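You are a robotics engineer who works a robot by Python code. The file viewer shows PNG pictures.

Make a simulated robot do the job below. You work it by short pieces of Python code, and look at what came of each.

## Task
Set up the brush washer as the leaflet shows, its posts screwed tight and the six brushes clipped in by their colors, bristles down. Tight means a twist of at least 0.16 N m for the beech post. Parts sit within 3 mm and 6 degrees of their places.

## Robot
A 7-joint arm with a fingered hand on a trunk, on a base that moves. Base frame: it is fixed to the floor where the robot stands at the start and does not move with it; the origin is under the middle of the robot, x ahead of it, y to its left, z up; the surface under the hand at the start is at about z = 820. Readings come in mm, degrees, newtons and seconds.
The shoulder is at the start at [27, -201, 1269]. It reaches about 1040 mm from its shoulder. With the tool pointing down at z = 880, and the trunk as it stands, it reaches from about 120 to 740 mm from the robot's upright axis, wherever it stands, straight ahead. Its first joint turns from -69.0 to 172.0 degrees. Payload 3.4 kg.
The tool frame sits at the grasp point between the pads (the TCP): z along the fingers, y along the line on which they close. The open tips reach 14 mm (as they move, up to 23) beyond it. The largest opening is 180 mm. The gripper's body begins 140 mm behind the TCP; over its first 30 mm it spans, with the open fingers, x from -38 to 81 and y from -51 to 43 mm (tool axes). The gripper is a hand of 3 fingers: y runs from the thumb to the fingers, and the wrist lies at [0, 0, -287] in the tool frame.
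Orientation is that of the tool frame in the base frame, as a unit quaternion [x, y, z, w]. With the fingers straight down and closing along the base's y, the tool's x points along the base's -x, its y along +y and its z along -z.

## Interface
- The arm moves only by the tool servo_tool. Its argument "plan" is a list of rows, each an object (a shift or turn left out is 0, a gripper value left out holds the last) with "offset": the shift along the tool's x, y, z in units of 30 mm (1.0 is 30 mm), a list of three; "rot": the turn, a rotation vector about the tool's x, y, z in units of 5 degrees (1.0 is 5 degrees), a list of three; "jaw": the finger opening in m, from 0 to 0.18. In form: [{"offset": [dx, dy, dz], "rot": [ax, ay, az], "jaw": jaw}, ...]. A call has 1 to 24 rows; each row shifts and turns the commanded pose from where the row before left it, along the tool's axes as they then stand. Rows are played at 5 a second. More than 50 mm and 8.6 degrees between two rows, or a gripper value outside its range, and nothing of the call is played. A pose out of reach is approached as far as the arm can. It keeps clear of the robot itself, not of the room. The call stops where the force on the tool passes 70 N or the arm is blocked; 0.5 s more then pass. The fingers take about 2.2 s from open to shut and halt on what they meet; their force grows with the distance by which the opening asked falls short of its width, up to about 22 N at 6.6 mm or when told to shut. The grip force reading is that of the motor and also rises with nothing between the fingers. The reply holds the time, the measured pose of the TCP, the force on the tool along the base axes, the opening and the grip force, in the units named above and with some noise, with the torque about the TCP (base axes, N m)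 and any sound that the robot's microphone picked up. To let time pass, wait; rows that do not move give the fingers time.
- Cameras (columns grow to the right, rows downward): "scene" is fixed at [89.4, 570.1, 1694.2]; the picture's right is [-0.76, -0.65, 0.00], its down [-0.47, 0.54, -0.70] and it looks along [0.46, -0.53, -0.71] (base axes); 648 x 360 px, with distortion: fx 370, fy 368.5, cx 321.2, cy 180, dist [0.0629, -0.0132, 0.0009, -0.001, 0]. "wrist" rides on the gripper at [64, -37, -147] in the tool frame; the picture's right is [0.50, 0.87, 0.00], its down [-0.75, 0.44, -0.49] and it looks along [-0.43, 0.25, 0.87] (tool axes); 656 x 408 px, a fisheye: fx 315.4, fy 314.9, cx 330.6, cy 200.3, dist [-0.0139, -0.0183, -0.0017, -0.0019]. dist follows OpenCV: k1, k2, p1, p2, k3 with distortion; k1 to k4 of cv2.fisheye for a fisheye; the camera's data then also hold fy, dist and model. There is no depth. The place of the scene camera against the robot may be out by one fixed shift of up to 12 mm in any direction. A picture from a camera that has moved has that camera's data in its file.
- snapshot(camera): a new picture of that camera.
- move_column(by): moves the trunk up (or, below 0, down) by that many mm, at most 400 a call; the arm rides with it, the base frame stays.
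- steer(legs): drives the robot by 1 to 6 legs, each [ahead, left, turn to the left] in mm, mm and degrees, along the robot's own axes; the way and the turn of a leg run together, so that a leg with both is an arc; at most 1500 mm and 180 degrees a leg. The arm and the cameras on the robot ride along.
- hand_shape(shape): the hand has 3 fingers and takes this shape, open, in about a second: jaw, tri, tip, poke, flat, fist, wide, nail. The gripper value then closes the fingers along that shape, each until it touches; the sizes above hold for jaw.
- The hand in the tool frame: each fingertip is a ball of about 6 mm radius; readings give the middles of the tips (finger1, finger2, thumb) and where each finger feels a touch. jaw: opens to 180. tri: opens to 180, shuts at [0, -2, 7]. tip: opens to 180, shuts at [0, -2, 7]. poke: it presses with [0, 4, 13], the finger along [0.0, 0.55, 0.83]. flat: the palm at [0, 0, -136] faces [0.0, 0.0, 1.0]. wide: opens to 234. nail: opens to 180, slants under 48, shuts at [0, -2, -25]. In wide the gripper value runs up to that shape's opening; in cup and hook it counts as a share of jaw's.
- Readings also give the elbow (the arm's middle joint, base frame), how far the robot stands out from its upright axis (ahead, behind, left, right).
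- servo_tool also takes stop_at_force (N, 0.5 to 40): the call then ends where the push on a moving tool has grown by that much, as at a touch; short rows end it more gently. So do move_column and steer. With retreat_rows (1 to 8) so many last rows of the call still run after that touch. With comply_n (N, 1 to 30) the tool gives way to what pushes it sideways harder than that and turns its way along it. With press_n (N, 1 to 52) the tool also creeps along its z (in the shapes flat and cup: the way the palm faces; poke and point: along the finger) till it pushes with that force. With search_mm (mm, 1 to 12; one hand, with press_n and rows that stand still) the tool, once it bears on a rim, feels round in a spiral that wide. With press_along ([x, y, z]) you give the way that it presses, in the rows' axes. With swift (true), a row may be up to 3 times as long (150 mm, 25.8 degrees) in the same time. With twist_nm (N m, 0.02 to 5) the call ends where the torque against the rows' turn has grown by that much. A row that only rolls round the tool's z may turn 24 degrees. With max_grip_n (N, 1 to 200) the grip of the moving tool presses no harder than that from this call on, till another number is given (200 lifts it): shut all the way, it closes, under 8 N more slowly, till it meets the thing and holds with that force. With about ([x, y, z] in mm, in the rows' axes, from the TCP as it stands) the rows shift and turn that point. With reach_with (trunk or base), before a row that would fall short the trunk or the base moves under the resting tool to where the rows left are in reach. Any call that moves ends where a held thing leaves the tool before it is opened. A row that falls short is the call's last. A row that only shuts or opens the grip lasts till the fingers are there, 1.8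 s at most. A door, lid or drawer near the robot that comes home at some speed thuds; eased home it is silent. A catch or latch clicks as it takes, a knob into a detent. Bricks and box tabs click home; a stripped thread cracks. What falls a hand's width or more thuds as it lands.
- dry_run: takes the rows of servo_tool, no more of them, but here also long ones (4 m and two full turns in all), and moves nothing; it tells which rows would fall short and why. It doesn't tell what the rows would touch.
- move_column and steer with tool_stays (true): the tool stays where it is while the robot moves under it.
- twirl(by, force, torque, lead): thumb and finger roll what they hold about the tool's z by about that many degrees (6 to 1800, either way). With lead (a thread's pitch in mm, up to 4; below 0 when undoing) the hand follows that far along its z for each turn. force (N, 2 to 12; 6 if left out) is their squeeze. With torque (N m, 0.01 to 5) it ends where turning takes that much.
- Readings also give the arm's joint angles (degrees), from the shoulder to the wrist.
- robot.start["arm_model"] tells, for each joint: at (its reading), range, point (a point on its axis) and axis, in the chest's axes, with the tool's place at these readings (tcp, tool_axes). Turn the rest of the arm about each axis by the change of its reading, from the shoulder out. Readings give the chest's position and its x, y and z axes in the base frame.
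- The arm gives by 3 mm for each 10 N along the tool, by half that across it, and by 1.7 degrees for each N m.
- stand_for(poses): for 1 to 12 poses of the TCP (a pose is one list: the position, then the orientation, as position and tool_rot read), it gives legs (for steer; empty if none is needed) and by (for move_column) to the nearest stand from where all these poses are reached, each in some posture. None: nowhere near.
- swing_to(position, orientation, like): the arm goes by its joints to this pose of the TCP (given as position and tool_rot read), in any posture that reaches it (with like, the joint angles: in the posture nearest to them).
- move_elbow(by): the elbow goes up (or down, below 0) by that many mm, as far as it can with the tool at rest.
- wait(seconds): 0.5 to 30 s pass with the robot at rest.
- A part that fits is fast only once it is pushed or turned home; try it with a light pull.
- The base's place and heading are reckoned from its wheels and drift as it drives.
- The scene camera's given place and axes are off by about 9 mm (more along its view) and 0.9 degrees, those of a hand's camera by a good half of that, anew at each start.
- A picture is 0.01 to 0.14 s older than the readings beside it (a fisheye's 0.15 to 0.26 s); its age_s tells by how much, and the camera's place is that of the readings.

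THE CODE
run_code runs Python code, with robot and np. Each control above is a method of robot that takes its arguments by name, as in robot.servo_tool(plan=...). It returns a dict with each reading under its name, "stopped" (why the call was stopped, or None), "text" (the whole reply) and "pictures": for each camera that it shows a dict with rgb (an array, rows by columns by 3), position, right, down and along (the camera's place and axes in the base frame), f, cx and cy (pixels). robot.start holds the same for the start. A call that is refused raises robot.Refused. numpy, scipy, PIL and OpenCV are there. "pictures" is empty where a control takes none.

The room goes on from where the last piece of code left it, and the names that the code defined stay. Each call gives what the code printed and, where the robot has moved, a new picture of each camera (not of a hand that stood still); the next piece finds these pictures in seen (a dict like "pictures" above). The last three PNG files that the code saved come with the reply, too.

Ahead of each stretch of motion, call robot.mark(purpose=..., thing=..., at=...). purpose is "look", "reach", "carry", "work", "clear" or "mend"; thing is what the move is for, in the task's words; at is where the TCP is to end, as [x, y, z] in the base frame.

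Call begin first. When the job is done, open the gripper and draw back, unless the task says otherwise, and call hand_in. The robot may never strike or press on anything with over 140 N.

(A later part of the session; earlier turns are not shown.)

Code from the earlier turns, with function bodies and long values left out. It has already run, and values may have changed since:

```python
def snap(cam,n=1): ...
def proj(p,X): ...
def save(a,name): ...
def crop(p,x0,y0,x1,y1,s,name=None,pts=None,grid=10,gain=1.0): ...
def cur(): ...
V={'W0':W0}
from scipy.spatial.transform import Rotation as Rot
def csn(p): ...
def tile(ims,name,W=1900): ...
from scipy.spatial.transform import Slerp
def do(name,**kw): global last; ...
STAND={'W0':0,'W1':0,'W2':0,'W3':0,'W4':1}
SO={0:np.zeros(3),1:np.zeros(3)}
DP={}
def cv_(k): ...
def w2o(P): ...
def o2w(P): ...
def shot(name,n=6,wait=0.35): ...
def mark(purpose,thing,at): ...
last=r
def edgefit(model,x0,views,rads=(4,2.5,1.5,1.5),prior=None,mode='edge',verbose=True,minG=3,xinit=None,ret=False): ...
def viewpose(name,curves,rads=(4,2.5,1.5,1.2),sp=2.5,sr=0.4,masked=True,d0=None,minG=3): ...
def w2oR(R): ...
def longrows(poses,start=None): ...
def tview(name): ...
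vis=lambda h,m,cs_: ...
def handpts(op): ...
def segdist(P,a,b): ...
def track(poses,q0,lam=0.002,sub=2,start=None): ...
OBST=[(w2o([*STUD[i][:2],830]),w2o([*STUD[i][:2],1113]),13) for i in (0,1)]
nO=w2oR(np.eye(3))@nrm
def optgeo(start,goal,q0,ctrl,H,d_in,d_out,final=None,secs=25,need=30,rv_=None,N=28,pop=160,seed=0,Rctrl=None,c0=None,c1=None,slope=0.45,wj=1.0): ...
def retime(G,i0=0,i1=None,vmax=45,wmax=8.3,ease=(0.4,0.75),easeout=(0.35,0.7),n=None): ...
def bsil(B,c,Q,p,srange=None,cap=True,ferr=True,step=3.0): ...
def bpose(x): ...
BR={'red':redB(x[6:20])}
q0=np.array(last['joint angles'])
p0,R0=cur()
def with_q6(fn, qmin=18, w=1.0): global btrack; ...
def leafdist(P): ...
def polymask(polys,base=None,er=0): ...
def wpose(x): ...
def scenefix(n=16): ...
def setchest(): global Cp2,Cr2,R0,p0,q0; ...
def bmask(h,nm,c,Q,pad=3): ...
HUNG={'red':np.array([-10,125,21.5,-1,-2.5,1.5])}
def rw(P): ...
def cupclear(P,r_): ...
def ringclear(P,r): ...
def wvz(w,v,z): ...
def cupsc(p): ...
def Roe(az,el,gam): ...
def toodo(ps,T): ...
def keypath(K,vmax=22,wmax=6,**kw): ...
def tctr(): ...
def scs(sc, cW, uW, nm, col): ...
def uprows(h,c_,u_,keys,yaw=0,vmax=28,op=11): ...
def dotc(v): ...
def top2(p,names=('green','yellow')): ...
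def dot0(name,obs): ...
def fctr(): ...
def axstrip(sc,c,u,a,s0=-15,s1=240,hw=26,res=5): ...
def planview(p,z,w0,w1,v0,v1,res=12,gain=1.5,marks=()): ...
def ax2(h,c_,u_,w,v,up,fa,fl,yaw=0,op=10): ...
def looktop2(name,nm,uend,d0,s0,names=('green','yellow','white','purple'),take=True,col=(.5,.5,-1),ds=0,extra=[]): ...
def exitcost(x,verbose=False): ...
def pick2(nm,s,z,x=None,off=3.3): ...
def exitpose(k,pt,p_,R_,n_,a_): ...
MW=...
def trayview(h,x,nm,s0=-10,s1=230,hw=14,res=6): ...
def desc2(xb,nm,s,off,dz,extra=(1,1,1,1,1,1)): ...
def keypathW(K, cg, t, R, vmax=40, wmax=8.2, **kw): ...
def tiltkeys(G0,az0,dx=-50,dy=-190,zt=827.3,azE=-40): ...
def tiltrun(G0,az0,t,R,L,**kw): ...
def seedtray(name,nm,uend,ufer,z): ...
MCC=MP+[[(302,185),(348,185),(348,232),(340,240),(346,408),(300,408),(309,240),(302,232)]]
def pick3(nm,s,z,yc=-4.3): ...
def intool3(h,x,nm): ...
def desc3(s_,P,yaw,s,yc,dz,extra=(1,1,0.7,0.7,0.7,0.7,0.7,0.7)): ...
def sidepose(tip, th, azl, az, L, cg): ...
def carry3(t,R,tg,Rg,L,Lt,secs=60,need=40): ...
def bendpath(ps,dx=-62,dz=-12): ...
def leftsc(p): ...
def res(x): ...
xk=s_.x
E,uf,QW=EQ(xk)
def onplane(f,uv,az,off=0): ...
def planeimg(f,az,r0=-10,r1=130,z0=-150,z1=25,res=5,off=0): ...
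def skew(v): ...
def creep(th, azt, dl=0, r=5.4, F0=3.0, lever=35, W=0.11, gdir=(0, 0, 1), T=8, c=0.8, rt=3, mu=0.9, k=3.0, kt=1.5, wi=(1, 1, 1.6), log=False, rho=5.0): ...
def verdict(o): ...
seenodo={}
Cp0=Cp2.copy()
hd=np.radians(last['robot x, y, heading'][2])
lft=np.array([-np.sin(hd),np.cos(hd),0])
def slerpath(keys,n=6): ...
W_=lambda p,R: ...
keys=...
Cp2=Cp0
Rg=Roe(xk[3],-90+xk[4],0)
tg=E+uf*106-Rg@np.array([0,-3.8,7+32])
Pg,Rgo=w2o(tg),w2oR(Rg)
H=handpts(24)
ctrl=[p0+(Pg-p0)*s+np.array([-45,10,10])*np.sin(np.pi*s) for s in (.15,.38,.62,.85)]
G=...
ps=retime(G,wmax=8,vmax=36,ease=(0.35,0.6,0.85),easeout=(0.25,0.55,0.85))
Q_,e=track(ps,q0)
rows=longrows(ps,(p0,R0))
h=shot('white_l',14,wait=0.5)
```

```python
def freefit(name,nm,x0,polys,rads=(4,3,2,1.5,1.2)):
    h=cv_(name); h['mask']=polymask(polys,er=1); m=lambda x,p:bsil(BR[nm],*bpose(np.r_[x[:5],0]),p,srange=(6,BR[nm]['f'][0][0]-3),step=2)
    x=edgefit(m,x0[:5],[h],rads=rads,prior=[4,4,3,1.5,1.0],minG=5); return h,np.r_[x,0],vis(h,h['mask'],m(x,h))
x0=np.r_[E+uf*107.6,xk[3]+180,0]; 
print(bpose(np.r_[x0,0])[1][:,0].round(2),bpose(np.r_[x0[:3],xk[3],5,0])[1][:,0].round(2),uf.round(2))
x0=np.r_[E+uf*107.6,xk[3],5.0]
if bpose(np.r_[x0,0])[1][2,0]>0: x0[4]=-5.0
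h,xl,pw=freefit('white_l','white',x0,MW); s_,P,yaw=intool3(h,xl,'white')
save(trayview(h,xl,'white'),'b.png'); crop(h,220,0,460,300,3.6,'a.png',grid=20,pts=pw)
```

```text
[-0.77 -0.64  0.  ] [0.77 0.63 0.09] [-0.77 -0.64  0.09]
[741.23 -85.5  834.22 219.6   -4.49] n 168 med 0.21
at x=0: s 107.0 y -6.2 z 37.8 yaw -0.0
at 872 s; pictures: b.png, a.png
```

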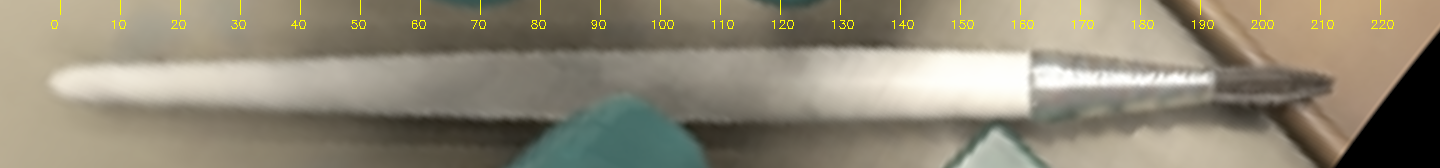

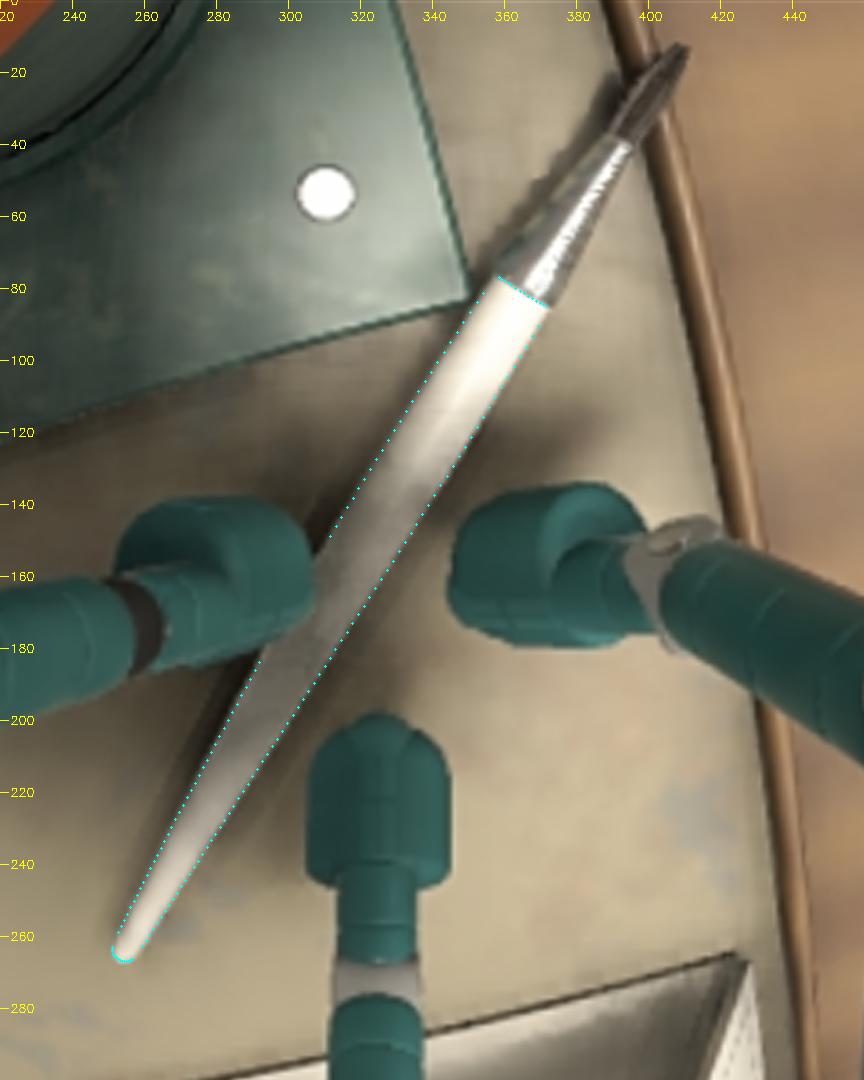

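```python
rows=desc3(s_,P,yaw,108,-4.3,P[2]-5.8,extra=())
mark('mend','white brush',cur()[0]-[0,0,32])
r=do('servo_tool',plan=rows,stop_at_force=2.0)
h=shot('white_m',14,wait=0.4); h,xl2,pw=freefit('white_m','white',xl,MW,rads=(7,4,2,1.5,1.2)); s_,P,yaw=intool3(h,xl2,'white')
save(trayview(h,xl2,'white'),'b.png'); crop(h,220,0,460,320,3.4,'a.png',grid=20,pts=pw)
```

```text
t 873.6 stopped: None | pos [737.6, -79.5, 838.2] z [-0.068 -0.052 -0.996] y [-0.638  0.77   0.003] F [-0.3, 0.2, 0.0] T [0.01, 0.04, -0.02] open 24.5 gf 0.0
   q [68.0, 25.0, -60.8, 50.5, -120.1, 94.7, 65.7] tips [[16.1, 8.0, 6.3], [-15.7, 9.3, 7.1], [0.3, -17.8, 7.2]]
    {"joints allow a turn about the tool's z of": [110.0, -240.0]}
[741.3  -87.24 833.58 219.9   -5.76] n 158 med 0.2
at x=0: s 107.2 y -4.8 z 5.3 yaw -0.3
at 874 s; pictures: scene, wrist, b.png, a.png
```

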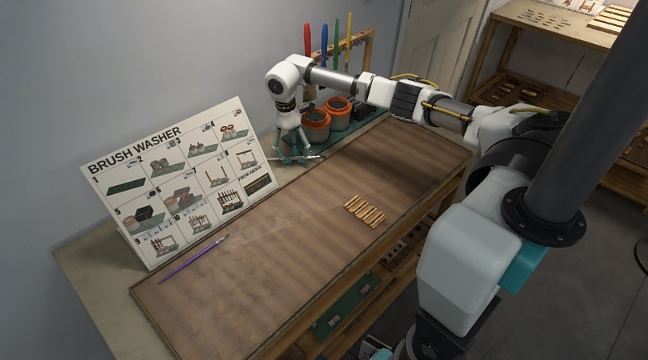

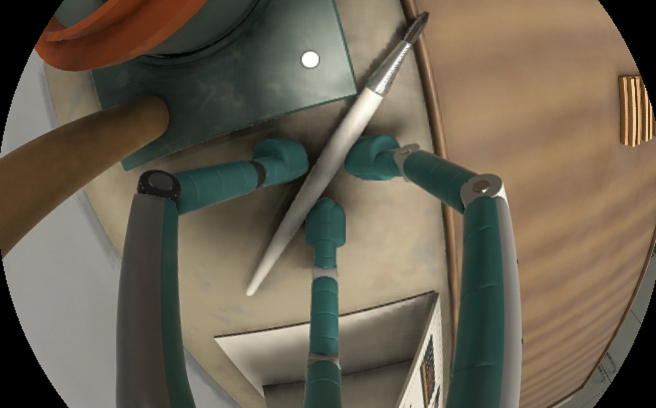

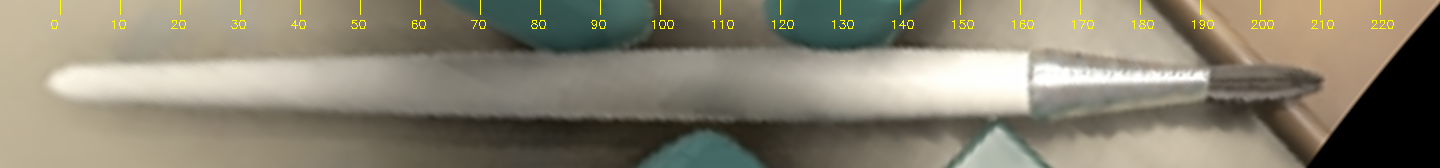

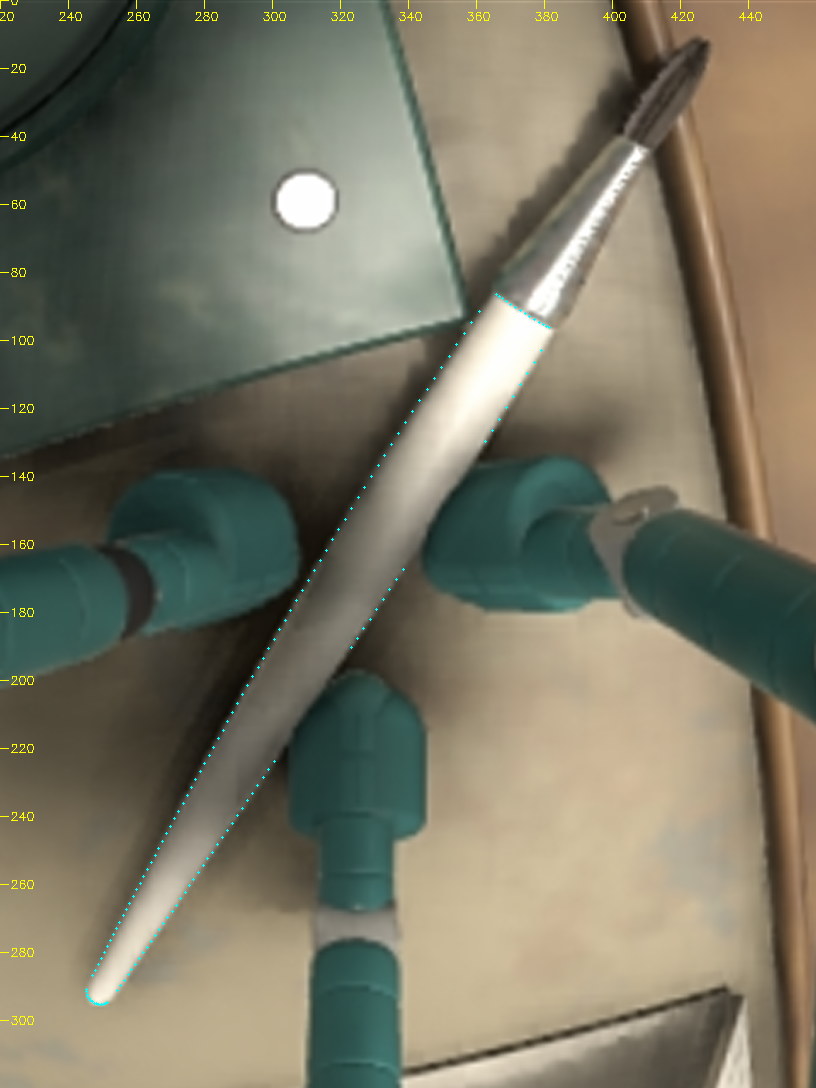

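```python
setchest(); t,R=h['T']; LW=104.5; cg=np.array([0,-4.,6.3])
tg,Rg=sidepose(wvz(69,11,938),7,15,33,LW,cg); Pg,Rgo=w2o(tg),w2oR(Rg)
H=np.vstack([handpts(14)[::2],[np.r_[cg+[x,0,0],6] for x in np.linspace(-109,LW,9)]])
ctrl=[p0+(Pg-p0)*s+np.array([-60,0,25])*np.sin(np.pi*s) for s in (.15,.38,.62,.85)]
G=with_q6(lambda:optgeo((p0,R0),(Pg,Rgo),q0,ctrl,H,np.array([-8,0,45.]),-nO*35+[0,0,12],final=lambda Q:np.maximum(0,30-Q[:,5])**2,secs=45,need=35,slope=0.4),qmin=20)
ps=retime(G,wmax=8.3,vmax=38,ease=(0.15,0.4,0.75),easeout=(0.3,0.7)); Q_,e=track(ps,q0); print(len(ps),e)
for (p,R_),q in zip(ps,Q_[1:]): print(p.round(0),R_[:,2].round(2),'tip',rw(o2w(p+R_@(cg+[LW,0,0]))),'tail',rw(o2w(p+R_@(cg-[109,0,0]))),q.round(0))
rows=longrows(ps,(p0,R0)); print(robot.dry_run(plan=rows)['text'][:30])
```

```text
gens 71 cost 402
len 364 turn 104; clear [-5.  9. 22. 35. 39. 42. 41. 40. 40. 38. 35. 39. 50. 40. 35. 35. 37. 36.
 34. 38. 38. 17. 16. 15. 13. 12. 10.  7.] arm 23.0 
  end [[14.0, 39.0, 11.0, 64.0, -51.0, 62.0, -10.0], [12.0, 45.0, 2.0, 66.0, -38.0, 57.0, -15.0]] maxstep 4.0 margin 18.0 min|q6| 56.0 err 0.0 elbow [ 174. -281.  991.]
17 0.0004385811154435368
[737. -80. 843.] [-0.07 -0.05 -1.  ] tip [160.4 174.6 845.8] tail [ 10.6 325.7 828.1] [  68.   25.  -61.   50. -120.   95.   65.]
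[734. -80. 857.] [-0.05 -0.03 -1.  ] tip [162.3 173.  857.1] tail [ 13.7 325.8 844.6] [  68.   27.  -60.   53. -119.   95.   66.]
[729. -84. 881.] [ 0.    0.03 -1.  ] tip [164.9 167.6 872.4] tail [ 20.2 324.5 877.5] [  67.   32.  -57.   60. -116.   95.   65.]
[722. -91. 907.] [ 0.07  0.14 -0.99] tip [167.3 158.8 885.1] tail [ 29.2 318.5 916.6] [  65.   38.  -53.   67. -111.   92.   63.]
[ 715. -102.  929.] [ 0.13  0.25 -0.96] tip [169.4 148.8 894.2] tail [ 38.5 307.1 952.2] [  61.   43.  -49.   71. -105.   89.   59.]
[ 707. -117.  949.] [ 0.2   0.35 -0.91] tip [171.  136.9 902.1] tail [ 48.1 289.9 986.2] [ 57.  48. -44.  75. -99.  85.  55.]
[ 700. -136.  969.] [ 0.27  0.44 -0.85] tip [171.2 122.5 910. ] tail [  57.4  266.5 1019.1] [ 52.  53. -39.  77. -92.  81.  50.]
[ 695. -159.  988.] [ 0.35  0.51 -0.78] tip [168.5 105.2 918.6] tail [  65.2  237.7 1050.3] [ 47.  57. -34.  78. -85.  76.  44.]
[ 693. -185. 1006.] [ 0.43  0.56 -0.7 ] tip [161.9  85.2 927.6] tail [  70.3  204.8 1078.9] [ 40.  60. -29.  78. -78.  72.  37.]
[ 695. -214. 1022.] [ 0.51  0.6  -0.62] tip [151.   63.8 936.2] tail [  72.   169.6 1104. ] [ 34.  62. -23.  77. -72.  68.  30.]
[ 699. -243. 1035.] [ 0.59  0.62 -0.52] tip [136.3  42.9 943.2] tail [  71.   133.4 1125.2] [ 29.  62. -18.  75. -65.  65.  22.]
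[ 705. -269. 1045.] [ 0.66  0.63 -0.41] tip [120.2  25.8 947. ] tail [  70.2   98.9 1141.3] [ 24.  60. -12.  72. -59.  63.  15.]
[ 709. -289. 1049.] [ 0.72  0.63 -0.29] tip [106.1  15.1 947.6] tail [  72.9   69.8 1151.3] [ 19.  57.  -6.  69. -55.  61.   8.]
[ 710. -303. 1050.] [ 0.77  0.61 -0.17] tip [ 95.   10.2 946.2] tail [  80.1   47.1 1155.9] [ 16.  53.  -1.  68. -51.  60.   1.]
[ 708. -312. 1048.] [ 0.81  0.58 -0.04] tip [ 85.6   9.3 943.7] tail [  90.7   29.7 1156.1] [ 13.  47.   4.  67. -47.  59.  -5.]
[ 709. -315. 1044.] [0.83 0.56 0.04] tip [ 77.5  10.4 941. ] tail [  97.5   20.3 1153.3] [ 12.  43.   7.  67. -45.  59. -10.]
[ 715. -317. 1041.] [0.84 0.55 0.07] tip [ 69.  11. 938.] tail [  94.1   17.7 1149.9] [ 13.  42.   7.  65. -45.  59. -12.]
every row is in reach
fingerti
at 874 s; pictures: scene, wrist
```

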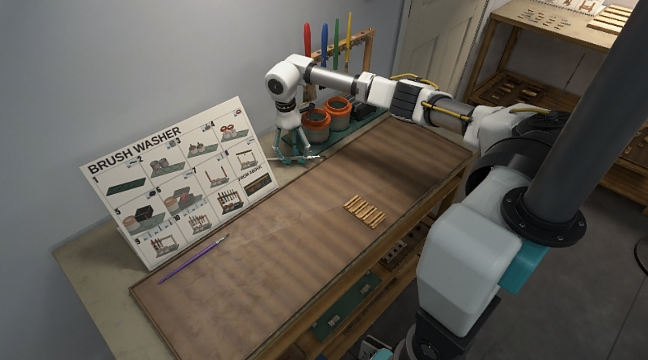

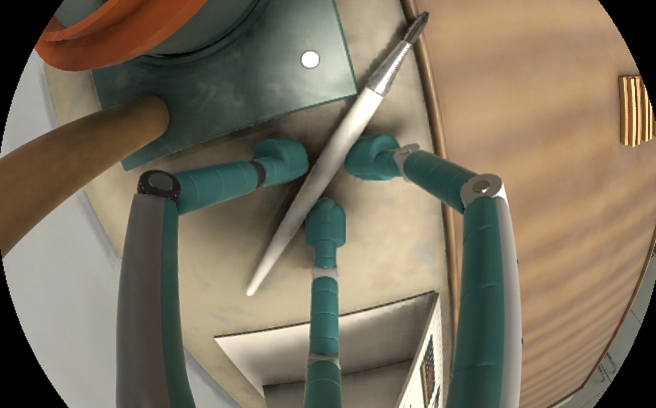

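```python
mark('mend','white brush',cur()[0])
r=do('servo_tool',plan=[{'jaw':0.017},{'jaw':0.0115},{},{}],max_grip_n=2.2)
h=shot('white_n',6,wait=0.2); h,xl3,pw=freefit('white_n','white',xl2,MCC,rads=(5,3,2,1.5,1.2)); s_,P,yaw=intool3(h,xl3,'white')
crop(h,220,0,460,320,3.4,'a.png',grid=20,pts=pw)
```

```text
t 874.7 stopped: None | pos [737.7, -79.7, 838.3] z [-0.067 -0.05  -0.997] y [-0.638  0.77   0.005] F [0.0, -0.6, -0.6] T [-0.02, 0.03, 0.0] open 19.4 gf 2.2
   q [68.0, 25.0, -60.8, 50.5, -120.1, 94.7, 65.7] tips [[12.3, 8.4, 6.9], [-11.3, 6.6, 5.6], [0.3, -14.3, 7.2]]
    {'mean force': [-0.09, 0.13, 0.1], 'touch': [[12.8, 1.7, 7.2], [-11.6, 2.5, 7.1], [0.7, -9.2, 6.9]], "joints allow a turn about the tool's z of": [110.0, -240.0]}
[741.46 -86.99 833.97 219.58  -5.25] n 139 med 0.21
at x=0: s 107.5 y -4.5 z 4.9 yaw -0.0
at 875 s; pictures: scene, wrist, a.png
```

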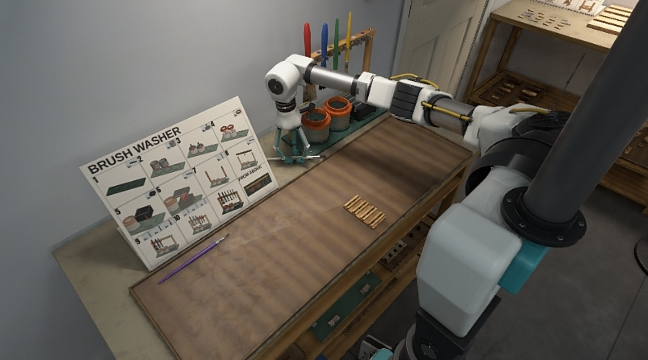

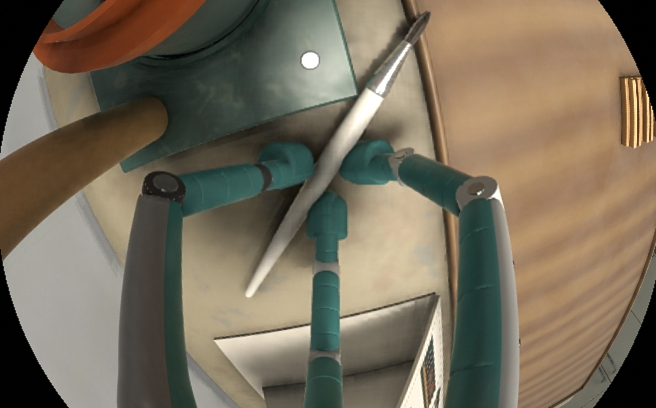

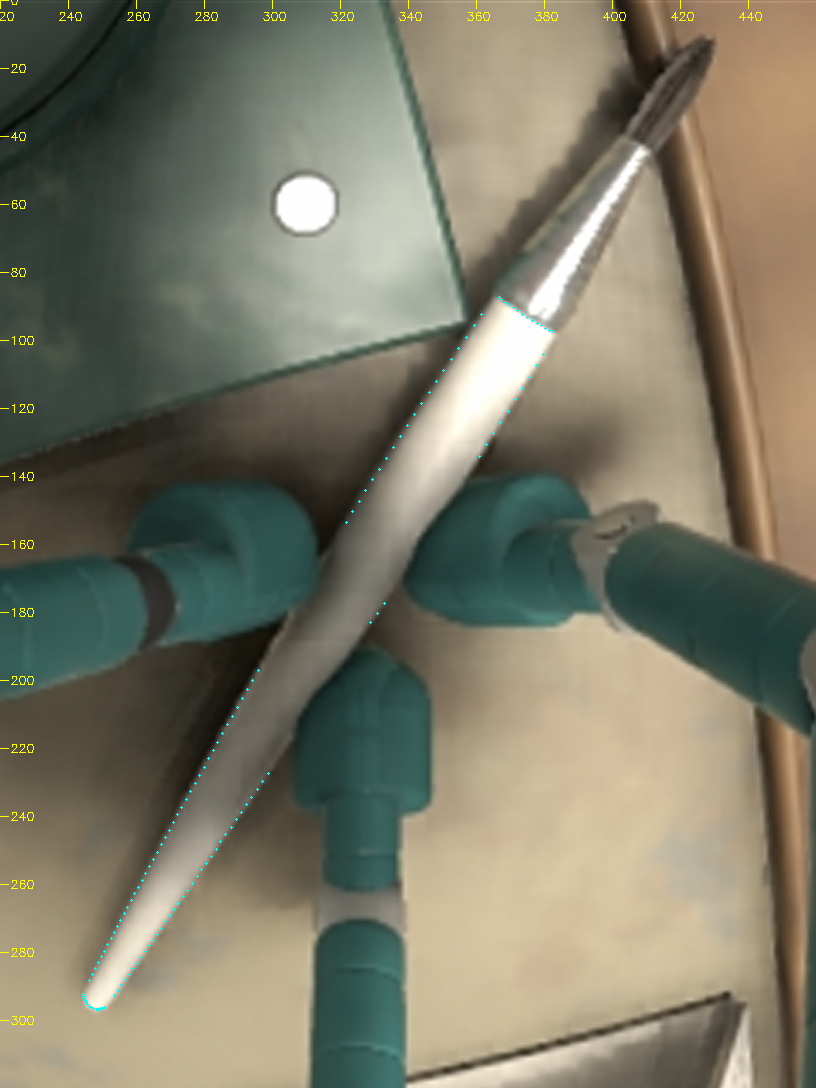

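```python
mark('carry','white brush',Pg)
r=do('servo_tool',plan=rows)
h=shot('white_o',3,wait=0.25); V['white_o']['sc']=csn(snap('scene',3)); t,R=h['T']
QT=np.diag([-1.,1,-1]); pts=np.vstack([proj(h,np.vstack(bsil(BR['white'],t+R@cg,R@QT,h,srange=(6,155),step=5)))]+[proj(h,c) for c in cupsc(h)]+[proj(h,(t+R@(cg+[LW,0,0]))[None])])
tile([crop(h,150,0,560,408,2.6,grid=20,gain=1.3,pts=pts),crop(V['white_o']['sc'],310,20,400,130,8,gain=1.4)],'a.png')
```

```text
t 878.7 stopped: None | pos [715.5, -316.2, 1042.8] z [0.834 0.548 0.069] y [-0.54   0.835 -0.1  ] F [1.0, -0.1, -0.5] T [0.04, 0.02, -0.01] open 18.6 gf 2.2
   q [12.8, 40.6, 8.4, 66.6, -47.5, 59.1, -10.3] tips [[11.8, 7.5, 7.3], [-10.4, 6.6, 6.6], [0.3, -14.3, 7.2]]
    {'touch': [[11.4, 1.4, 7.2], [-11.2, 2.1, 7.5], [-0.5, -9.2, 6.4]], "joints allow a turn about the tool's z of": [220.0, -170.0]}
at 879 s; pictures: scene, wrist, a.png
```

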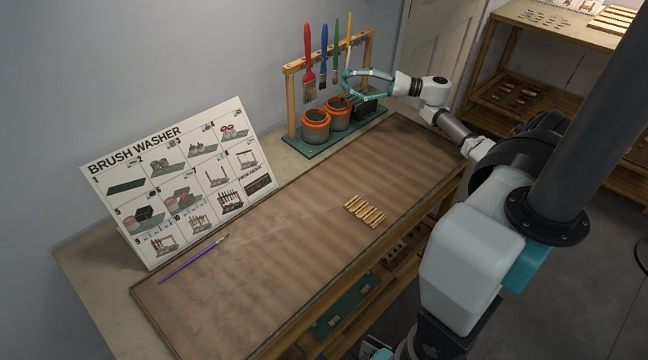

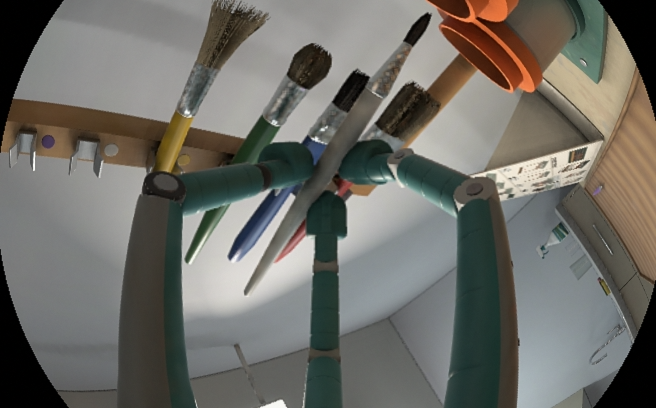

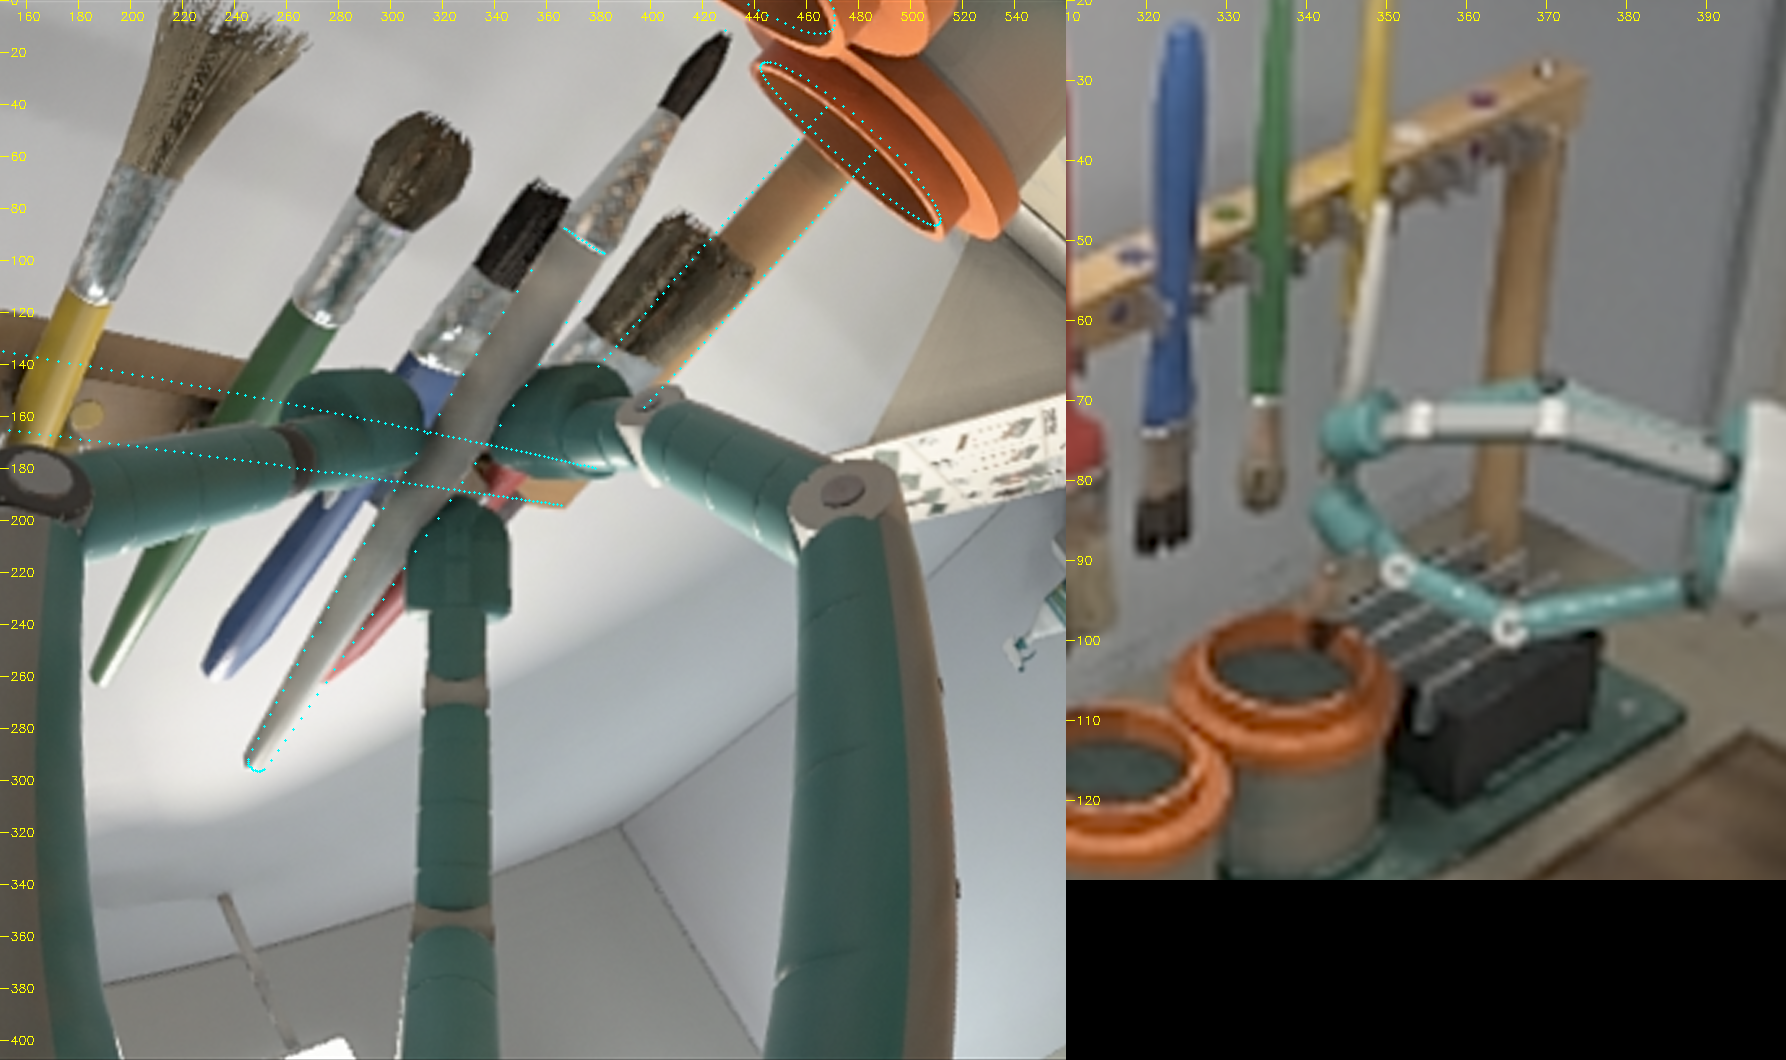

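```python
import inspect
print({k:last[k] for k in last if k not in('pictures','text')})
print(cg,LW)
h=cv_('white_o'); t,R=h['T']; print(rw(t),R.round(3))
print([k for k in V if k.startswith('white') or k.startswith('yellow') or k.startswith('green')])
tile([crop(h,0,0,655,407,2.2,grid=40,gain=1.3,pts=np.vstack([proj(h,c[0] if isinstance(c,tuple) else c) for c in cupsc(h)]))],'a.png')
print(DP.get('white_o'),DP['yellow_u'])
```

```text
{'stopped': None, 'time_s': 878.7, 'position': [715.5, -316.2, 1042.8], 'tool_rot': [-0.228, 0.643, 0.174, 0.71], 'force': [1.0, -0.1, -0.5], 'wrist_torque': [0.04, 0.02, -0.01], 'opening': 18.6, 'gripper_force': 2.2, 'shape': 'tip', 'fingertips': [[11.8, 7.5, 7.3], [-10.4, 6.6, 6.6], [0.3, -14.3, 7.2]], 'touch': [[11.4, 1.4, 7.2], [-11.2, 2.1, 7.5], [-0.5, -9.2, 6.4]], 'joint angles': [12.8, 40.6, 8.4, 66.6, -47.5, 59.1, -10.3], 'elbow': [164.8, -292.1, 998.1], "joints allow a turn about the tool's z of": [220.0, -170.0], 'trunk travel left (down, up)': [-379.0, 163.0], 'robot x, y, heading': [82.4, 173.3, -4.6], 'stands out': [690.0, 282.0, 252.0, 670.0], 'chest position': [91.8, 164.3, 1272.8], 'chest axes': [[0.9967, -0.0779, -0.024], [0.0781, 0.9969, 0.006], [0.0234, -0.0078, 0.9997]]}
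[ 0.  -4.   6.3] 104.5
[  87.8   14.6 1042.1] [[ 0.113 -0.54   0.834]
 [-0.047  0.836  0.547]
 [-0.992 -0.101  0.069]]
['green_a', 'green_b', 'green_g', 'green_i', 'green_j', 'green_k', 'green_l', 'green_m', 'green_n', 'green_o', 'green_p', 'green_q', 'green_r', 'green_s', 'green_t', 'green_u', 'green_v', 'green_w', 'green_x', 'green_y', 'green_z', 'green_A', 'green_B', 'green_C', 'green_D', 'green_E', 'green_F', 'green_G', 'green_H', 'yellow_a', 'yellow_b', 'yellow_g', 'yellow_h', 'yellow_i', 'yellow_j', 'yellow_k', 'yellow_l', 'yellow_m', 'yellow_n', 'yellow_o', 'yellow_p', 'yellow_q', 'yellow_r', 'yellow_s', 'yellow_t', 'yellow_u', 'yellow_v', 'yellow_w', 'yellow_x', 'yellow_y', 'yellow_z', 'yellow_z2', 'yellow_A', 'yellow_B', 'yellow_C', 'yellow_D', 'yellow_E', 'white_a', 'white_b', 'white_c', 'white_d', 'white_e', 'white_f', 'white_g', 'white_h', 'white_i', 'white_j', 'white_k', 'white_l', 'white_m', 'white_n', 'white_o']
None [ 1.54511278 -2.00986482 -2.42072419 -0.15841598  0.16893748 -0.06498087]
at 879 s; pictures: a.png
```

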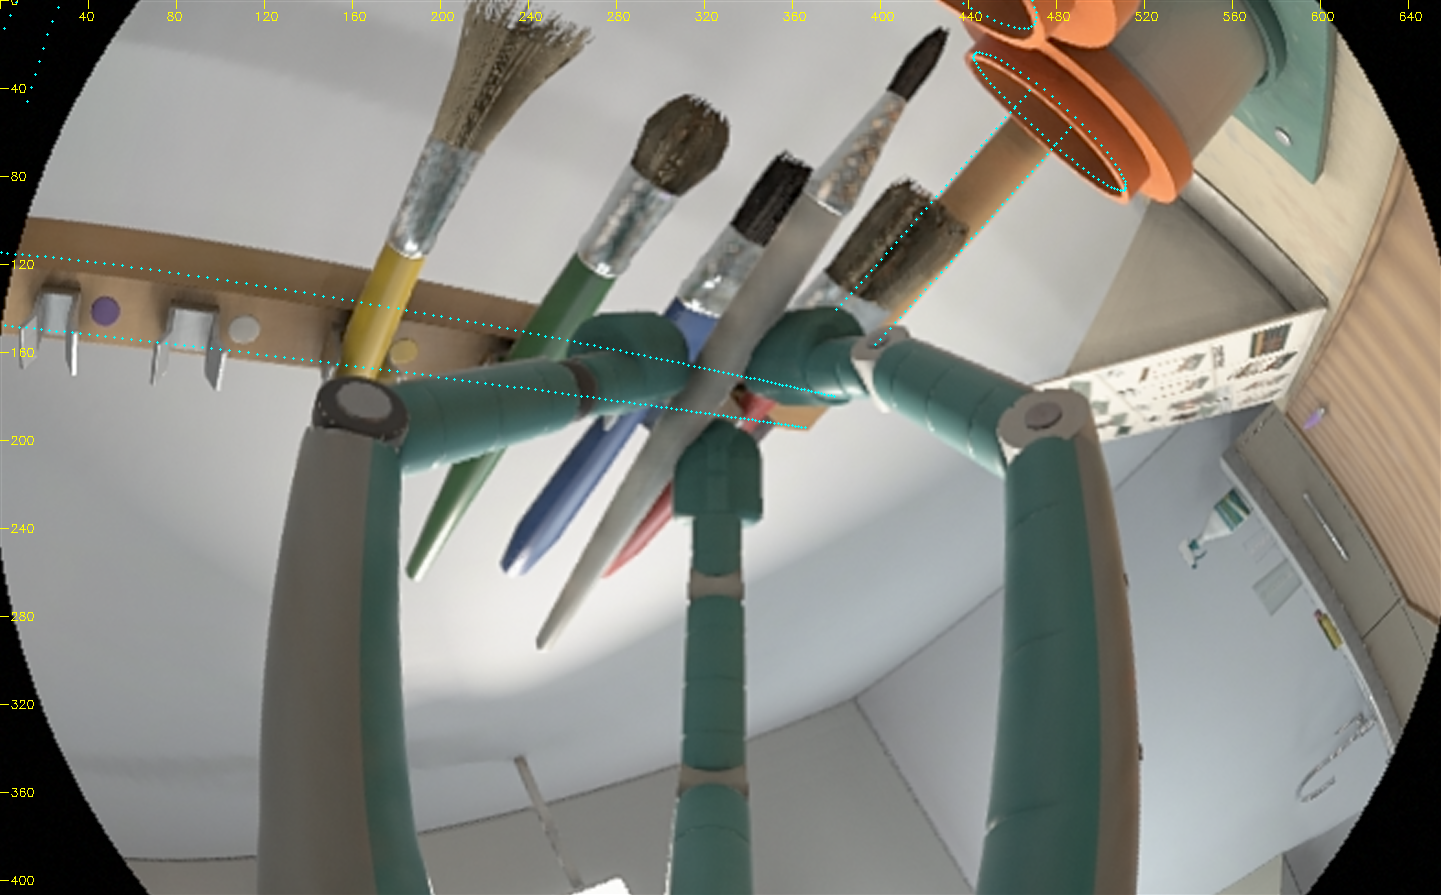

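```python
t,R=h['T']; cT=cg+np.array([1.,0,0])*(BR['white']['a']-107.5)
V['white_o']['mask']=polymask(MCC+bmask(h,'white',t+R@cT,R@np.diag([-1,-1,1.]),pad=4)+sum([bmask(h,n,*wpose(HUNG[n]),pad=5) for n in ('red','blue')],[]))
h=viewpose('white_o',cupsc,rads=(4,3,2,1.5,1.2),sp=3,sr=0.5,minG=5,d0=DP['yellow_u']); t,R=h['T']; print(rw(t),rw(t+R@(cg+[LW,0,0])))
f=tview('white_o'); B=BR['white']; m=bsil(B,cT,np.diag([-1,-1,1.]),f,srange=(4,158))
pts=np.vstack([vis(h,V['white_o']['mask'],cupsc(h))]+[proj(f,c) for c in m]+[proj(f,np.array([cg+[LW,0,0]]))])
tile([crop(h,200,0,560,300,4,grid=20,gain=1.3,pts=pts)],'a.png')
for tipz in (852,858,864):
  for th,azl in ((12,20),(12,35),(12,50),(12,0),(14,20)):
    for op in (18,28):
        t_,R_=sidepose(wvz(45+14*np.cos(np.radians(azl)),7.9+14*np.sin(np.radians(azl)),tipz),th,azl,33,LW,cg); H=handpts(op-6 if op==18 else op); P=t_+H[:,:3]@R_.T
        S=t_+(cg+np.outer(np.arange(0,LW,2.),[1,0,0]))@R_.T
        print(tipz,th,azl,op,'hand-ring %.1f'%ringclear(P,H[:,3]).min(),'brush',cupclear(S,5.5),'z',R_[:,2].round(2),'lowest',(P[:,2]-H[:,3]).min().round(0))
```

```text
white_o pose corr [ 0.24 -2.08 -2.74  0.11  0.09  0.14]
[  87.4   12.5 1039.3] [ 67.9   9.8 936.4]
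852 12 20 18 hand-ring 0.6 brush (np.float64(2.1), np.float64(13.0), np.float64(1.2)) z [0.83 0.54 0.11] lowest 860.0
852 12 20 28 hand-ring -3.9 brush (np.float64(2.1), np.float64(13.0), np.float64(1.2)) z [0.83 0.54 0.11] lowest 860.0
852 12 35 18 hand-ring 0.6 brush (np.float64(2.1), np.float64(13.0), np.float64(1.2)) z [0.84 0.54 0.06] lowest 869.0
852 12 35 28 hand-ring -3.9 brush (np.float64(2.1), np.float64(13.0), np.float64(1.2)) z [0.84 0.54 0.06] lowest 869.0
852 12 50 18 hand-ring -0.1 brush (np.float64(2.1), np.float64(13.1), np.float64(1.3)) z [0.84 0.54 0.01] lowest 878.0
852 12 50 28 hand-ring -3.8 brush (np.float64(2.1), np.float64(13.1), np.float64(1.3)) z [0.84 0.54 0.01] lowest 878.0
852 12 0 18 hand-ring 0.1 brush (np.float64(2.2), np.float64(13.0), np.float64(1.2)) z [0.83 0.54 0.16] lowest 849.0
852 12 0 28 hand-ring -3.9 brush (np.float64(2.2), np.float64(13.0), np.float64(1.2)) z [0.83 0.54 0.16] lowest 849.0
852 14 20 18 hand-ring 1.9 brush (np.float64(2.2), np.float64(10.8), np.float64(-1.3)) z [0.83 0.54 0.13] lowest 857.0
852 14 20 28 hand-ring -3.8 brush (np.float64(2.2), np.float64(10.8), np.float64(-1.3)) z [0.83 0.54 0.13] lowest 857.0
858 12 20 18 hand-ring 4.8 brush (np.float64(2.1), np.float64(14.3), np.float64(2.5)) z [0.83 0.54 0.11] lowest 866.0
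858 12 20 28 hand-ring 1.3 brush (np.float64(2.1), np.float64(14.3), np.float64(2.5)) z [0.83 0.54 0.11] lowest 866.0
858 12 35 18 hand-ring 4.5 brush (np.float64(2.1), np.float64(14.3), np.float64(2.5)) z [0.84 0.54 0.06] lowest 875.0
858 12 35 28 hand-ring 1.5 brush (np.float64(2.1), np.float64(14.3), np.float64(2.5)) z [0.84 0.54 0.06] lowest 875.0
858 12 50 18 hand-ring 3.9 brush (np.float64(2.1), np.float64(14.3), np.float64(2.5)) z [0.84 0.54 0.01] lowest 884.0
858 12 50 28 hand-ring 1.0 brush (np.float64(2.1), np.float64(14.3), np.float64(2.5)) z [0.84 0.54 0.01] lowest 884.0
858 12 0 18 hand-ring 4.6 brush (np.float64(2.2), np.float64(14.3), np.float64(2.5)) z [0.83 0.54 0.16] lowest 855.0
858 12 0 28 hand-ring 0.5 brush (np.float64(2.2), np.float64(14.3), np.float64(2.5)) z [0.83 0.54 0.16] lowest 855.0
858 14 20 18 hand-ring 5.9 brush (np.float64(2.2), np.float64(12.7), np.float64(0.2)) z [0.83 0.54 0.13] lowest 863.0
858 14 20 28 hand-ring 1.2 brush (np.float64(2.2), np.float64(12.7), np.float64(0.2)) z [0.83 0.54 0.13] lowest 863.0
864 12 20 18 hand-ring 9.3 brush (np.float64(2.1), np.float64(15.5), np.float64(3.7)) z [0.83 0.54 0.11] lowest 872.0
864 12 20 28 hand-ring 5.2 brush (np.float64(2.1), np.float64(15.5), np.float64(3.7)) z [0.83 0.54 0.11] lowest 872.0
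864 12 35 18 hand-ring 9.2 brush (np.float64(2.1), np.float64(15.5), np.float64(3.7)) z [0.84 0.54 0.06] lowest 881.0
864 12 35 28 hand-ring 5.1 brush (np.float64(2.1), np.float64(15.5), np.float64(3.7)) z [0.84 0.54 0.06] lowest 881.0
864 12 50 18 hand-ring 8.8 brush (np.float64(2.1), np.float64(15.6), np.float64(3.8)) z [0.84 0.54 0.01] lowest 890.0
864 12 50 28 hand-ring 4.4 brush (np.float64(2.1), np.float64(15.6), np.float64(3.8)) z [0.84 0.54 0.01] lowest 890.0
864 12 0 18 hand-ring 9.2 brush (np.float64(2.2), np.float64(15.5), np.float64(3.7)) z [0.83 0.54 0.16] lowest 861.0
864 12 0 28 hand-ring 4.7 brush (np.float64(2.2), np.float64(15.5), np.float64(3.7)) z [0.83 0.54 0.16] lowest 861.0
864 14 20 18 hand-ring 9.9 brush (np.float64(2.2), np.float64(14.2), np.float64(1.6)) z [0.83 0.54 0.13] lowest 869.0
864 14 20 28 hand-ring 6.1 brush (np.float64(2.2), np.float64(14.2), np.float64(1.6)) z [0.83 0.54 0.13] lowest 869.0
at 879 s; pictures: a.png
```

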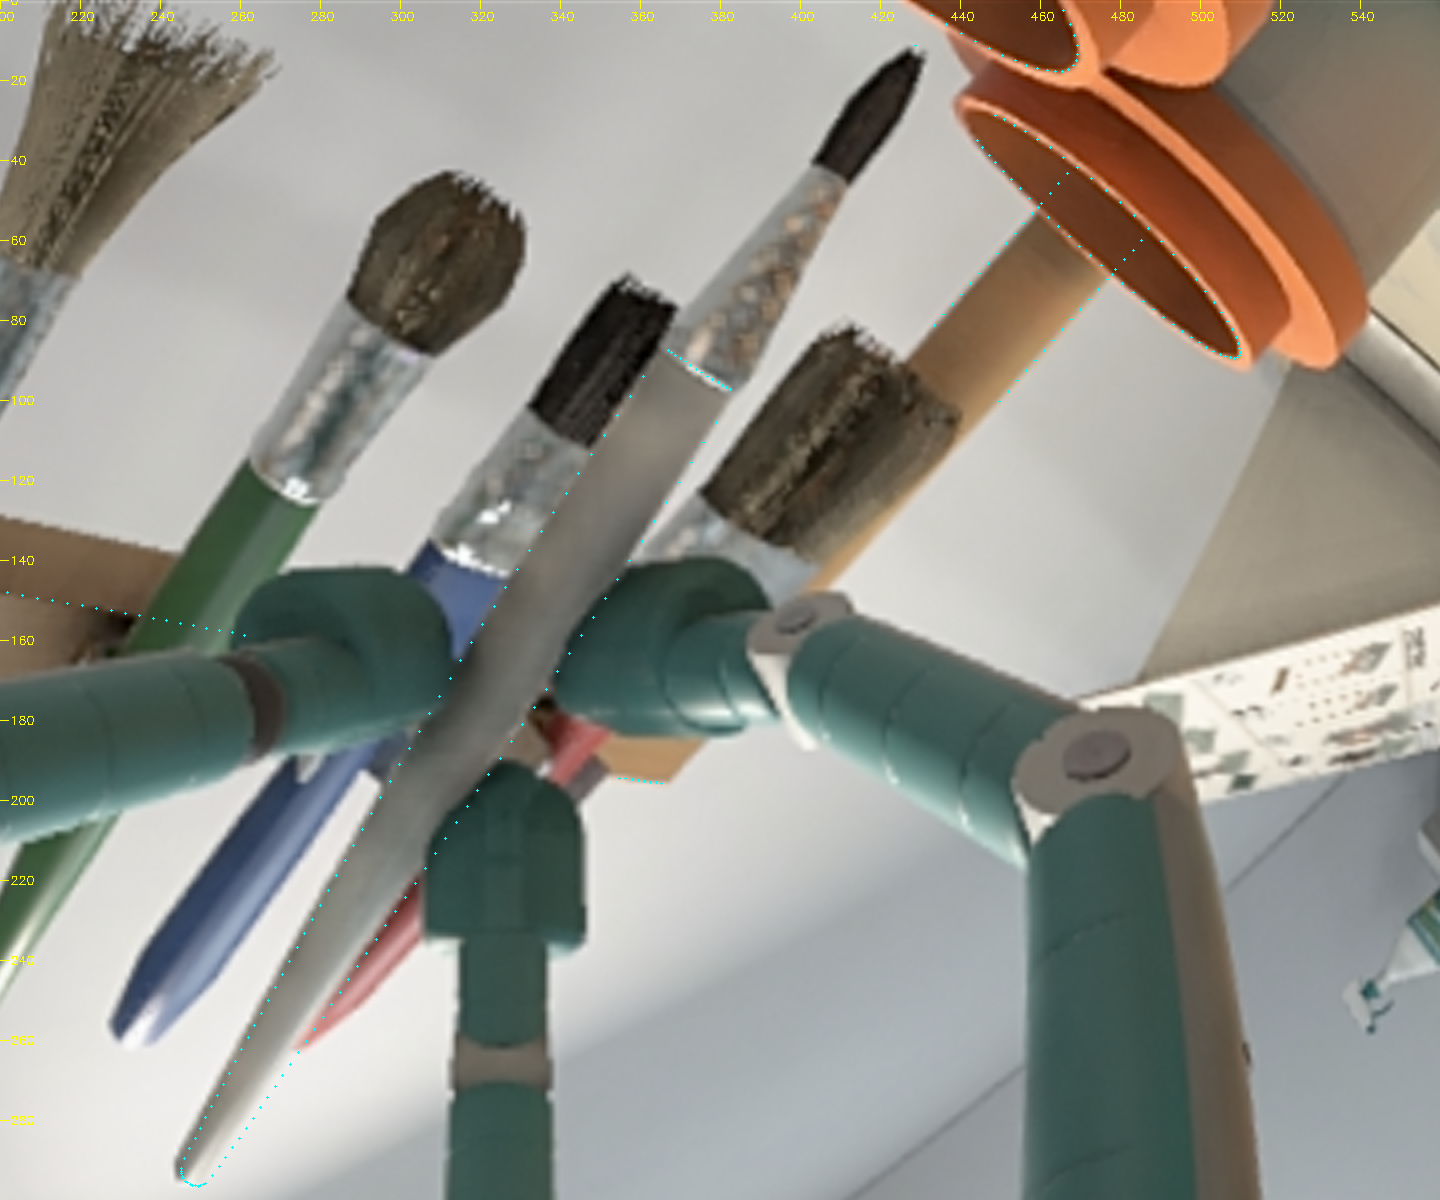

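```python
setchest(); t,R=h['T']
def cuptip(r,azl,z): return wvz(45+r*np.cos(np.radians(azl)),7.9+r*np.sin(np.radians(azl)),z)
tg,Rg=sidepose(cuptip(18.5,20,874),11,20,33,LW,cg)
sl=Slerp([0,1],Rot.from_matrix([R,Rg])); fr=np.cumsum([.05,.13,.2,.22,.2,.13,.07]); tip0=t+R@(cg+[LW,0,0]); tip1=tg+Rg@(cg+[LW,0,0])
ps=[(tip0+(tip1-tip0)*a-sl(min(a,1)).as_matrix()@(cg+[LW,0,0]),sl(min(a,1)).as_matrix()) for a in fr]
H=handpts(12)
for t_,R_ in ps: print(rw(t_+R_@(cg+[LW,0,0])),cupclear(t_+(cg+np.outer(np.arange(0,LW,2.),[1,0,0]))@R_.T,5.5),ringclear(t_+H[:,:3]@R_.T,H[:,3]).min().round(1))
Q_,e=track(toodo(ps,(t,R)),q0); print(e,Q_[-1].round(0)); rows=longrows(ps,(t,R)); print(robot.dry_run(plan=rows)['text'][:80])
mark('carry','white brush',toodo(ps,(t,R))[-1][0]); r=do('servo_tool',plan=rows)
h=shot('white_p',10); f=tview('white_p'); m=bsil(B,cT,np.diag([-1,-1,1.]),f,srange=(4,158)); DP['white_p']=DP['white_o'].copy(); h=cv_('white_p')
tile([crop(h,150,0,600,330,3.6,grid=20,gain=1.3,pts=np.vstack([proj(h,c) for c in cupsc(h)]+[proj(f,c) for c in m]))],'a.png')
```

```text
[ 67.7  10.1 933.3] (np.float64(34.8), np.float64(93.5), np.float64(12.3)) 73.2
[ 66.9  10.6 925.2] (np.float64(27.2), np.float64(93.5), np.float64(8.6)) 66.0
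[ 65.8  11.5 912.7] (np.float64(16.4), np.float64(93.5), np.float64(7.6)) 55.1
[ 64.6  12.5 899. ] (np.float64(8.5), np.float64(17.1), np.float64(6.2)) 43.3
[ 63.5  13.4 886.5] (np.float64(7.4), np.float64(15.4), np.float64(4.5)) 31.8
[ 62.8  13.9 878.4] (np.float64(6.9), np.float64(14.3), np.float64(3.1)) 24.1
[ 62.4  14.2 874. ] (np.float64(6.6), np.float64(13.6), np.float64(2.3)) 20.0
0.0005938682481279232 [ 15.  35.   8.  57. -46.  64. -24.]
every row is in reach
fingertips at the last pose, as now bent (base frame): [[7
t 880.5 stopped: None | pos [715.9, -308.9, 979.8] z [0.838 0.537 0.1  ] y [-0.519  0.84  -0.161] F [0.1, -0.4, 0.0] T [-0.01, -0.04, 0.0] open 18.6 gf 2.1
   q [13.5, 35.3, 8.2, 59.0, -46.2, 62.6, -23.1] tips [[11.8, 7.5, 7.3], [-10.4, 6.6, 6.6], [0.3, -14.3, 7.2]]
    {'touch': [[12.2, 1.6, 7.3], [-10.9, 2.5, 6.8], [0.1, -8.7, 6.1]], "joints allow a turn about the tool's z of": [230.0, -150.0]}
at 881 s; pictures: scene, wrist, a.png
```

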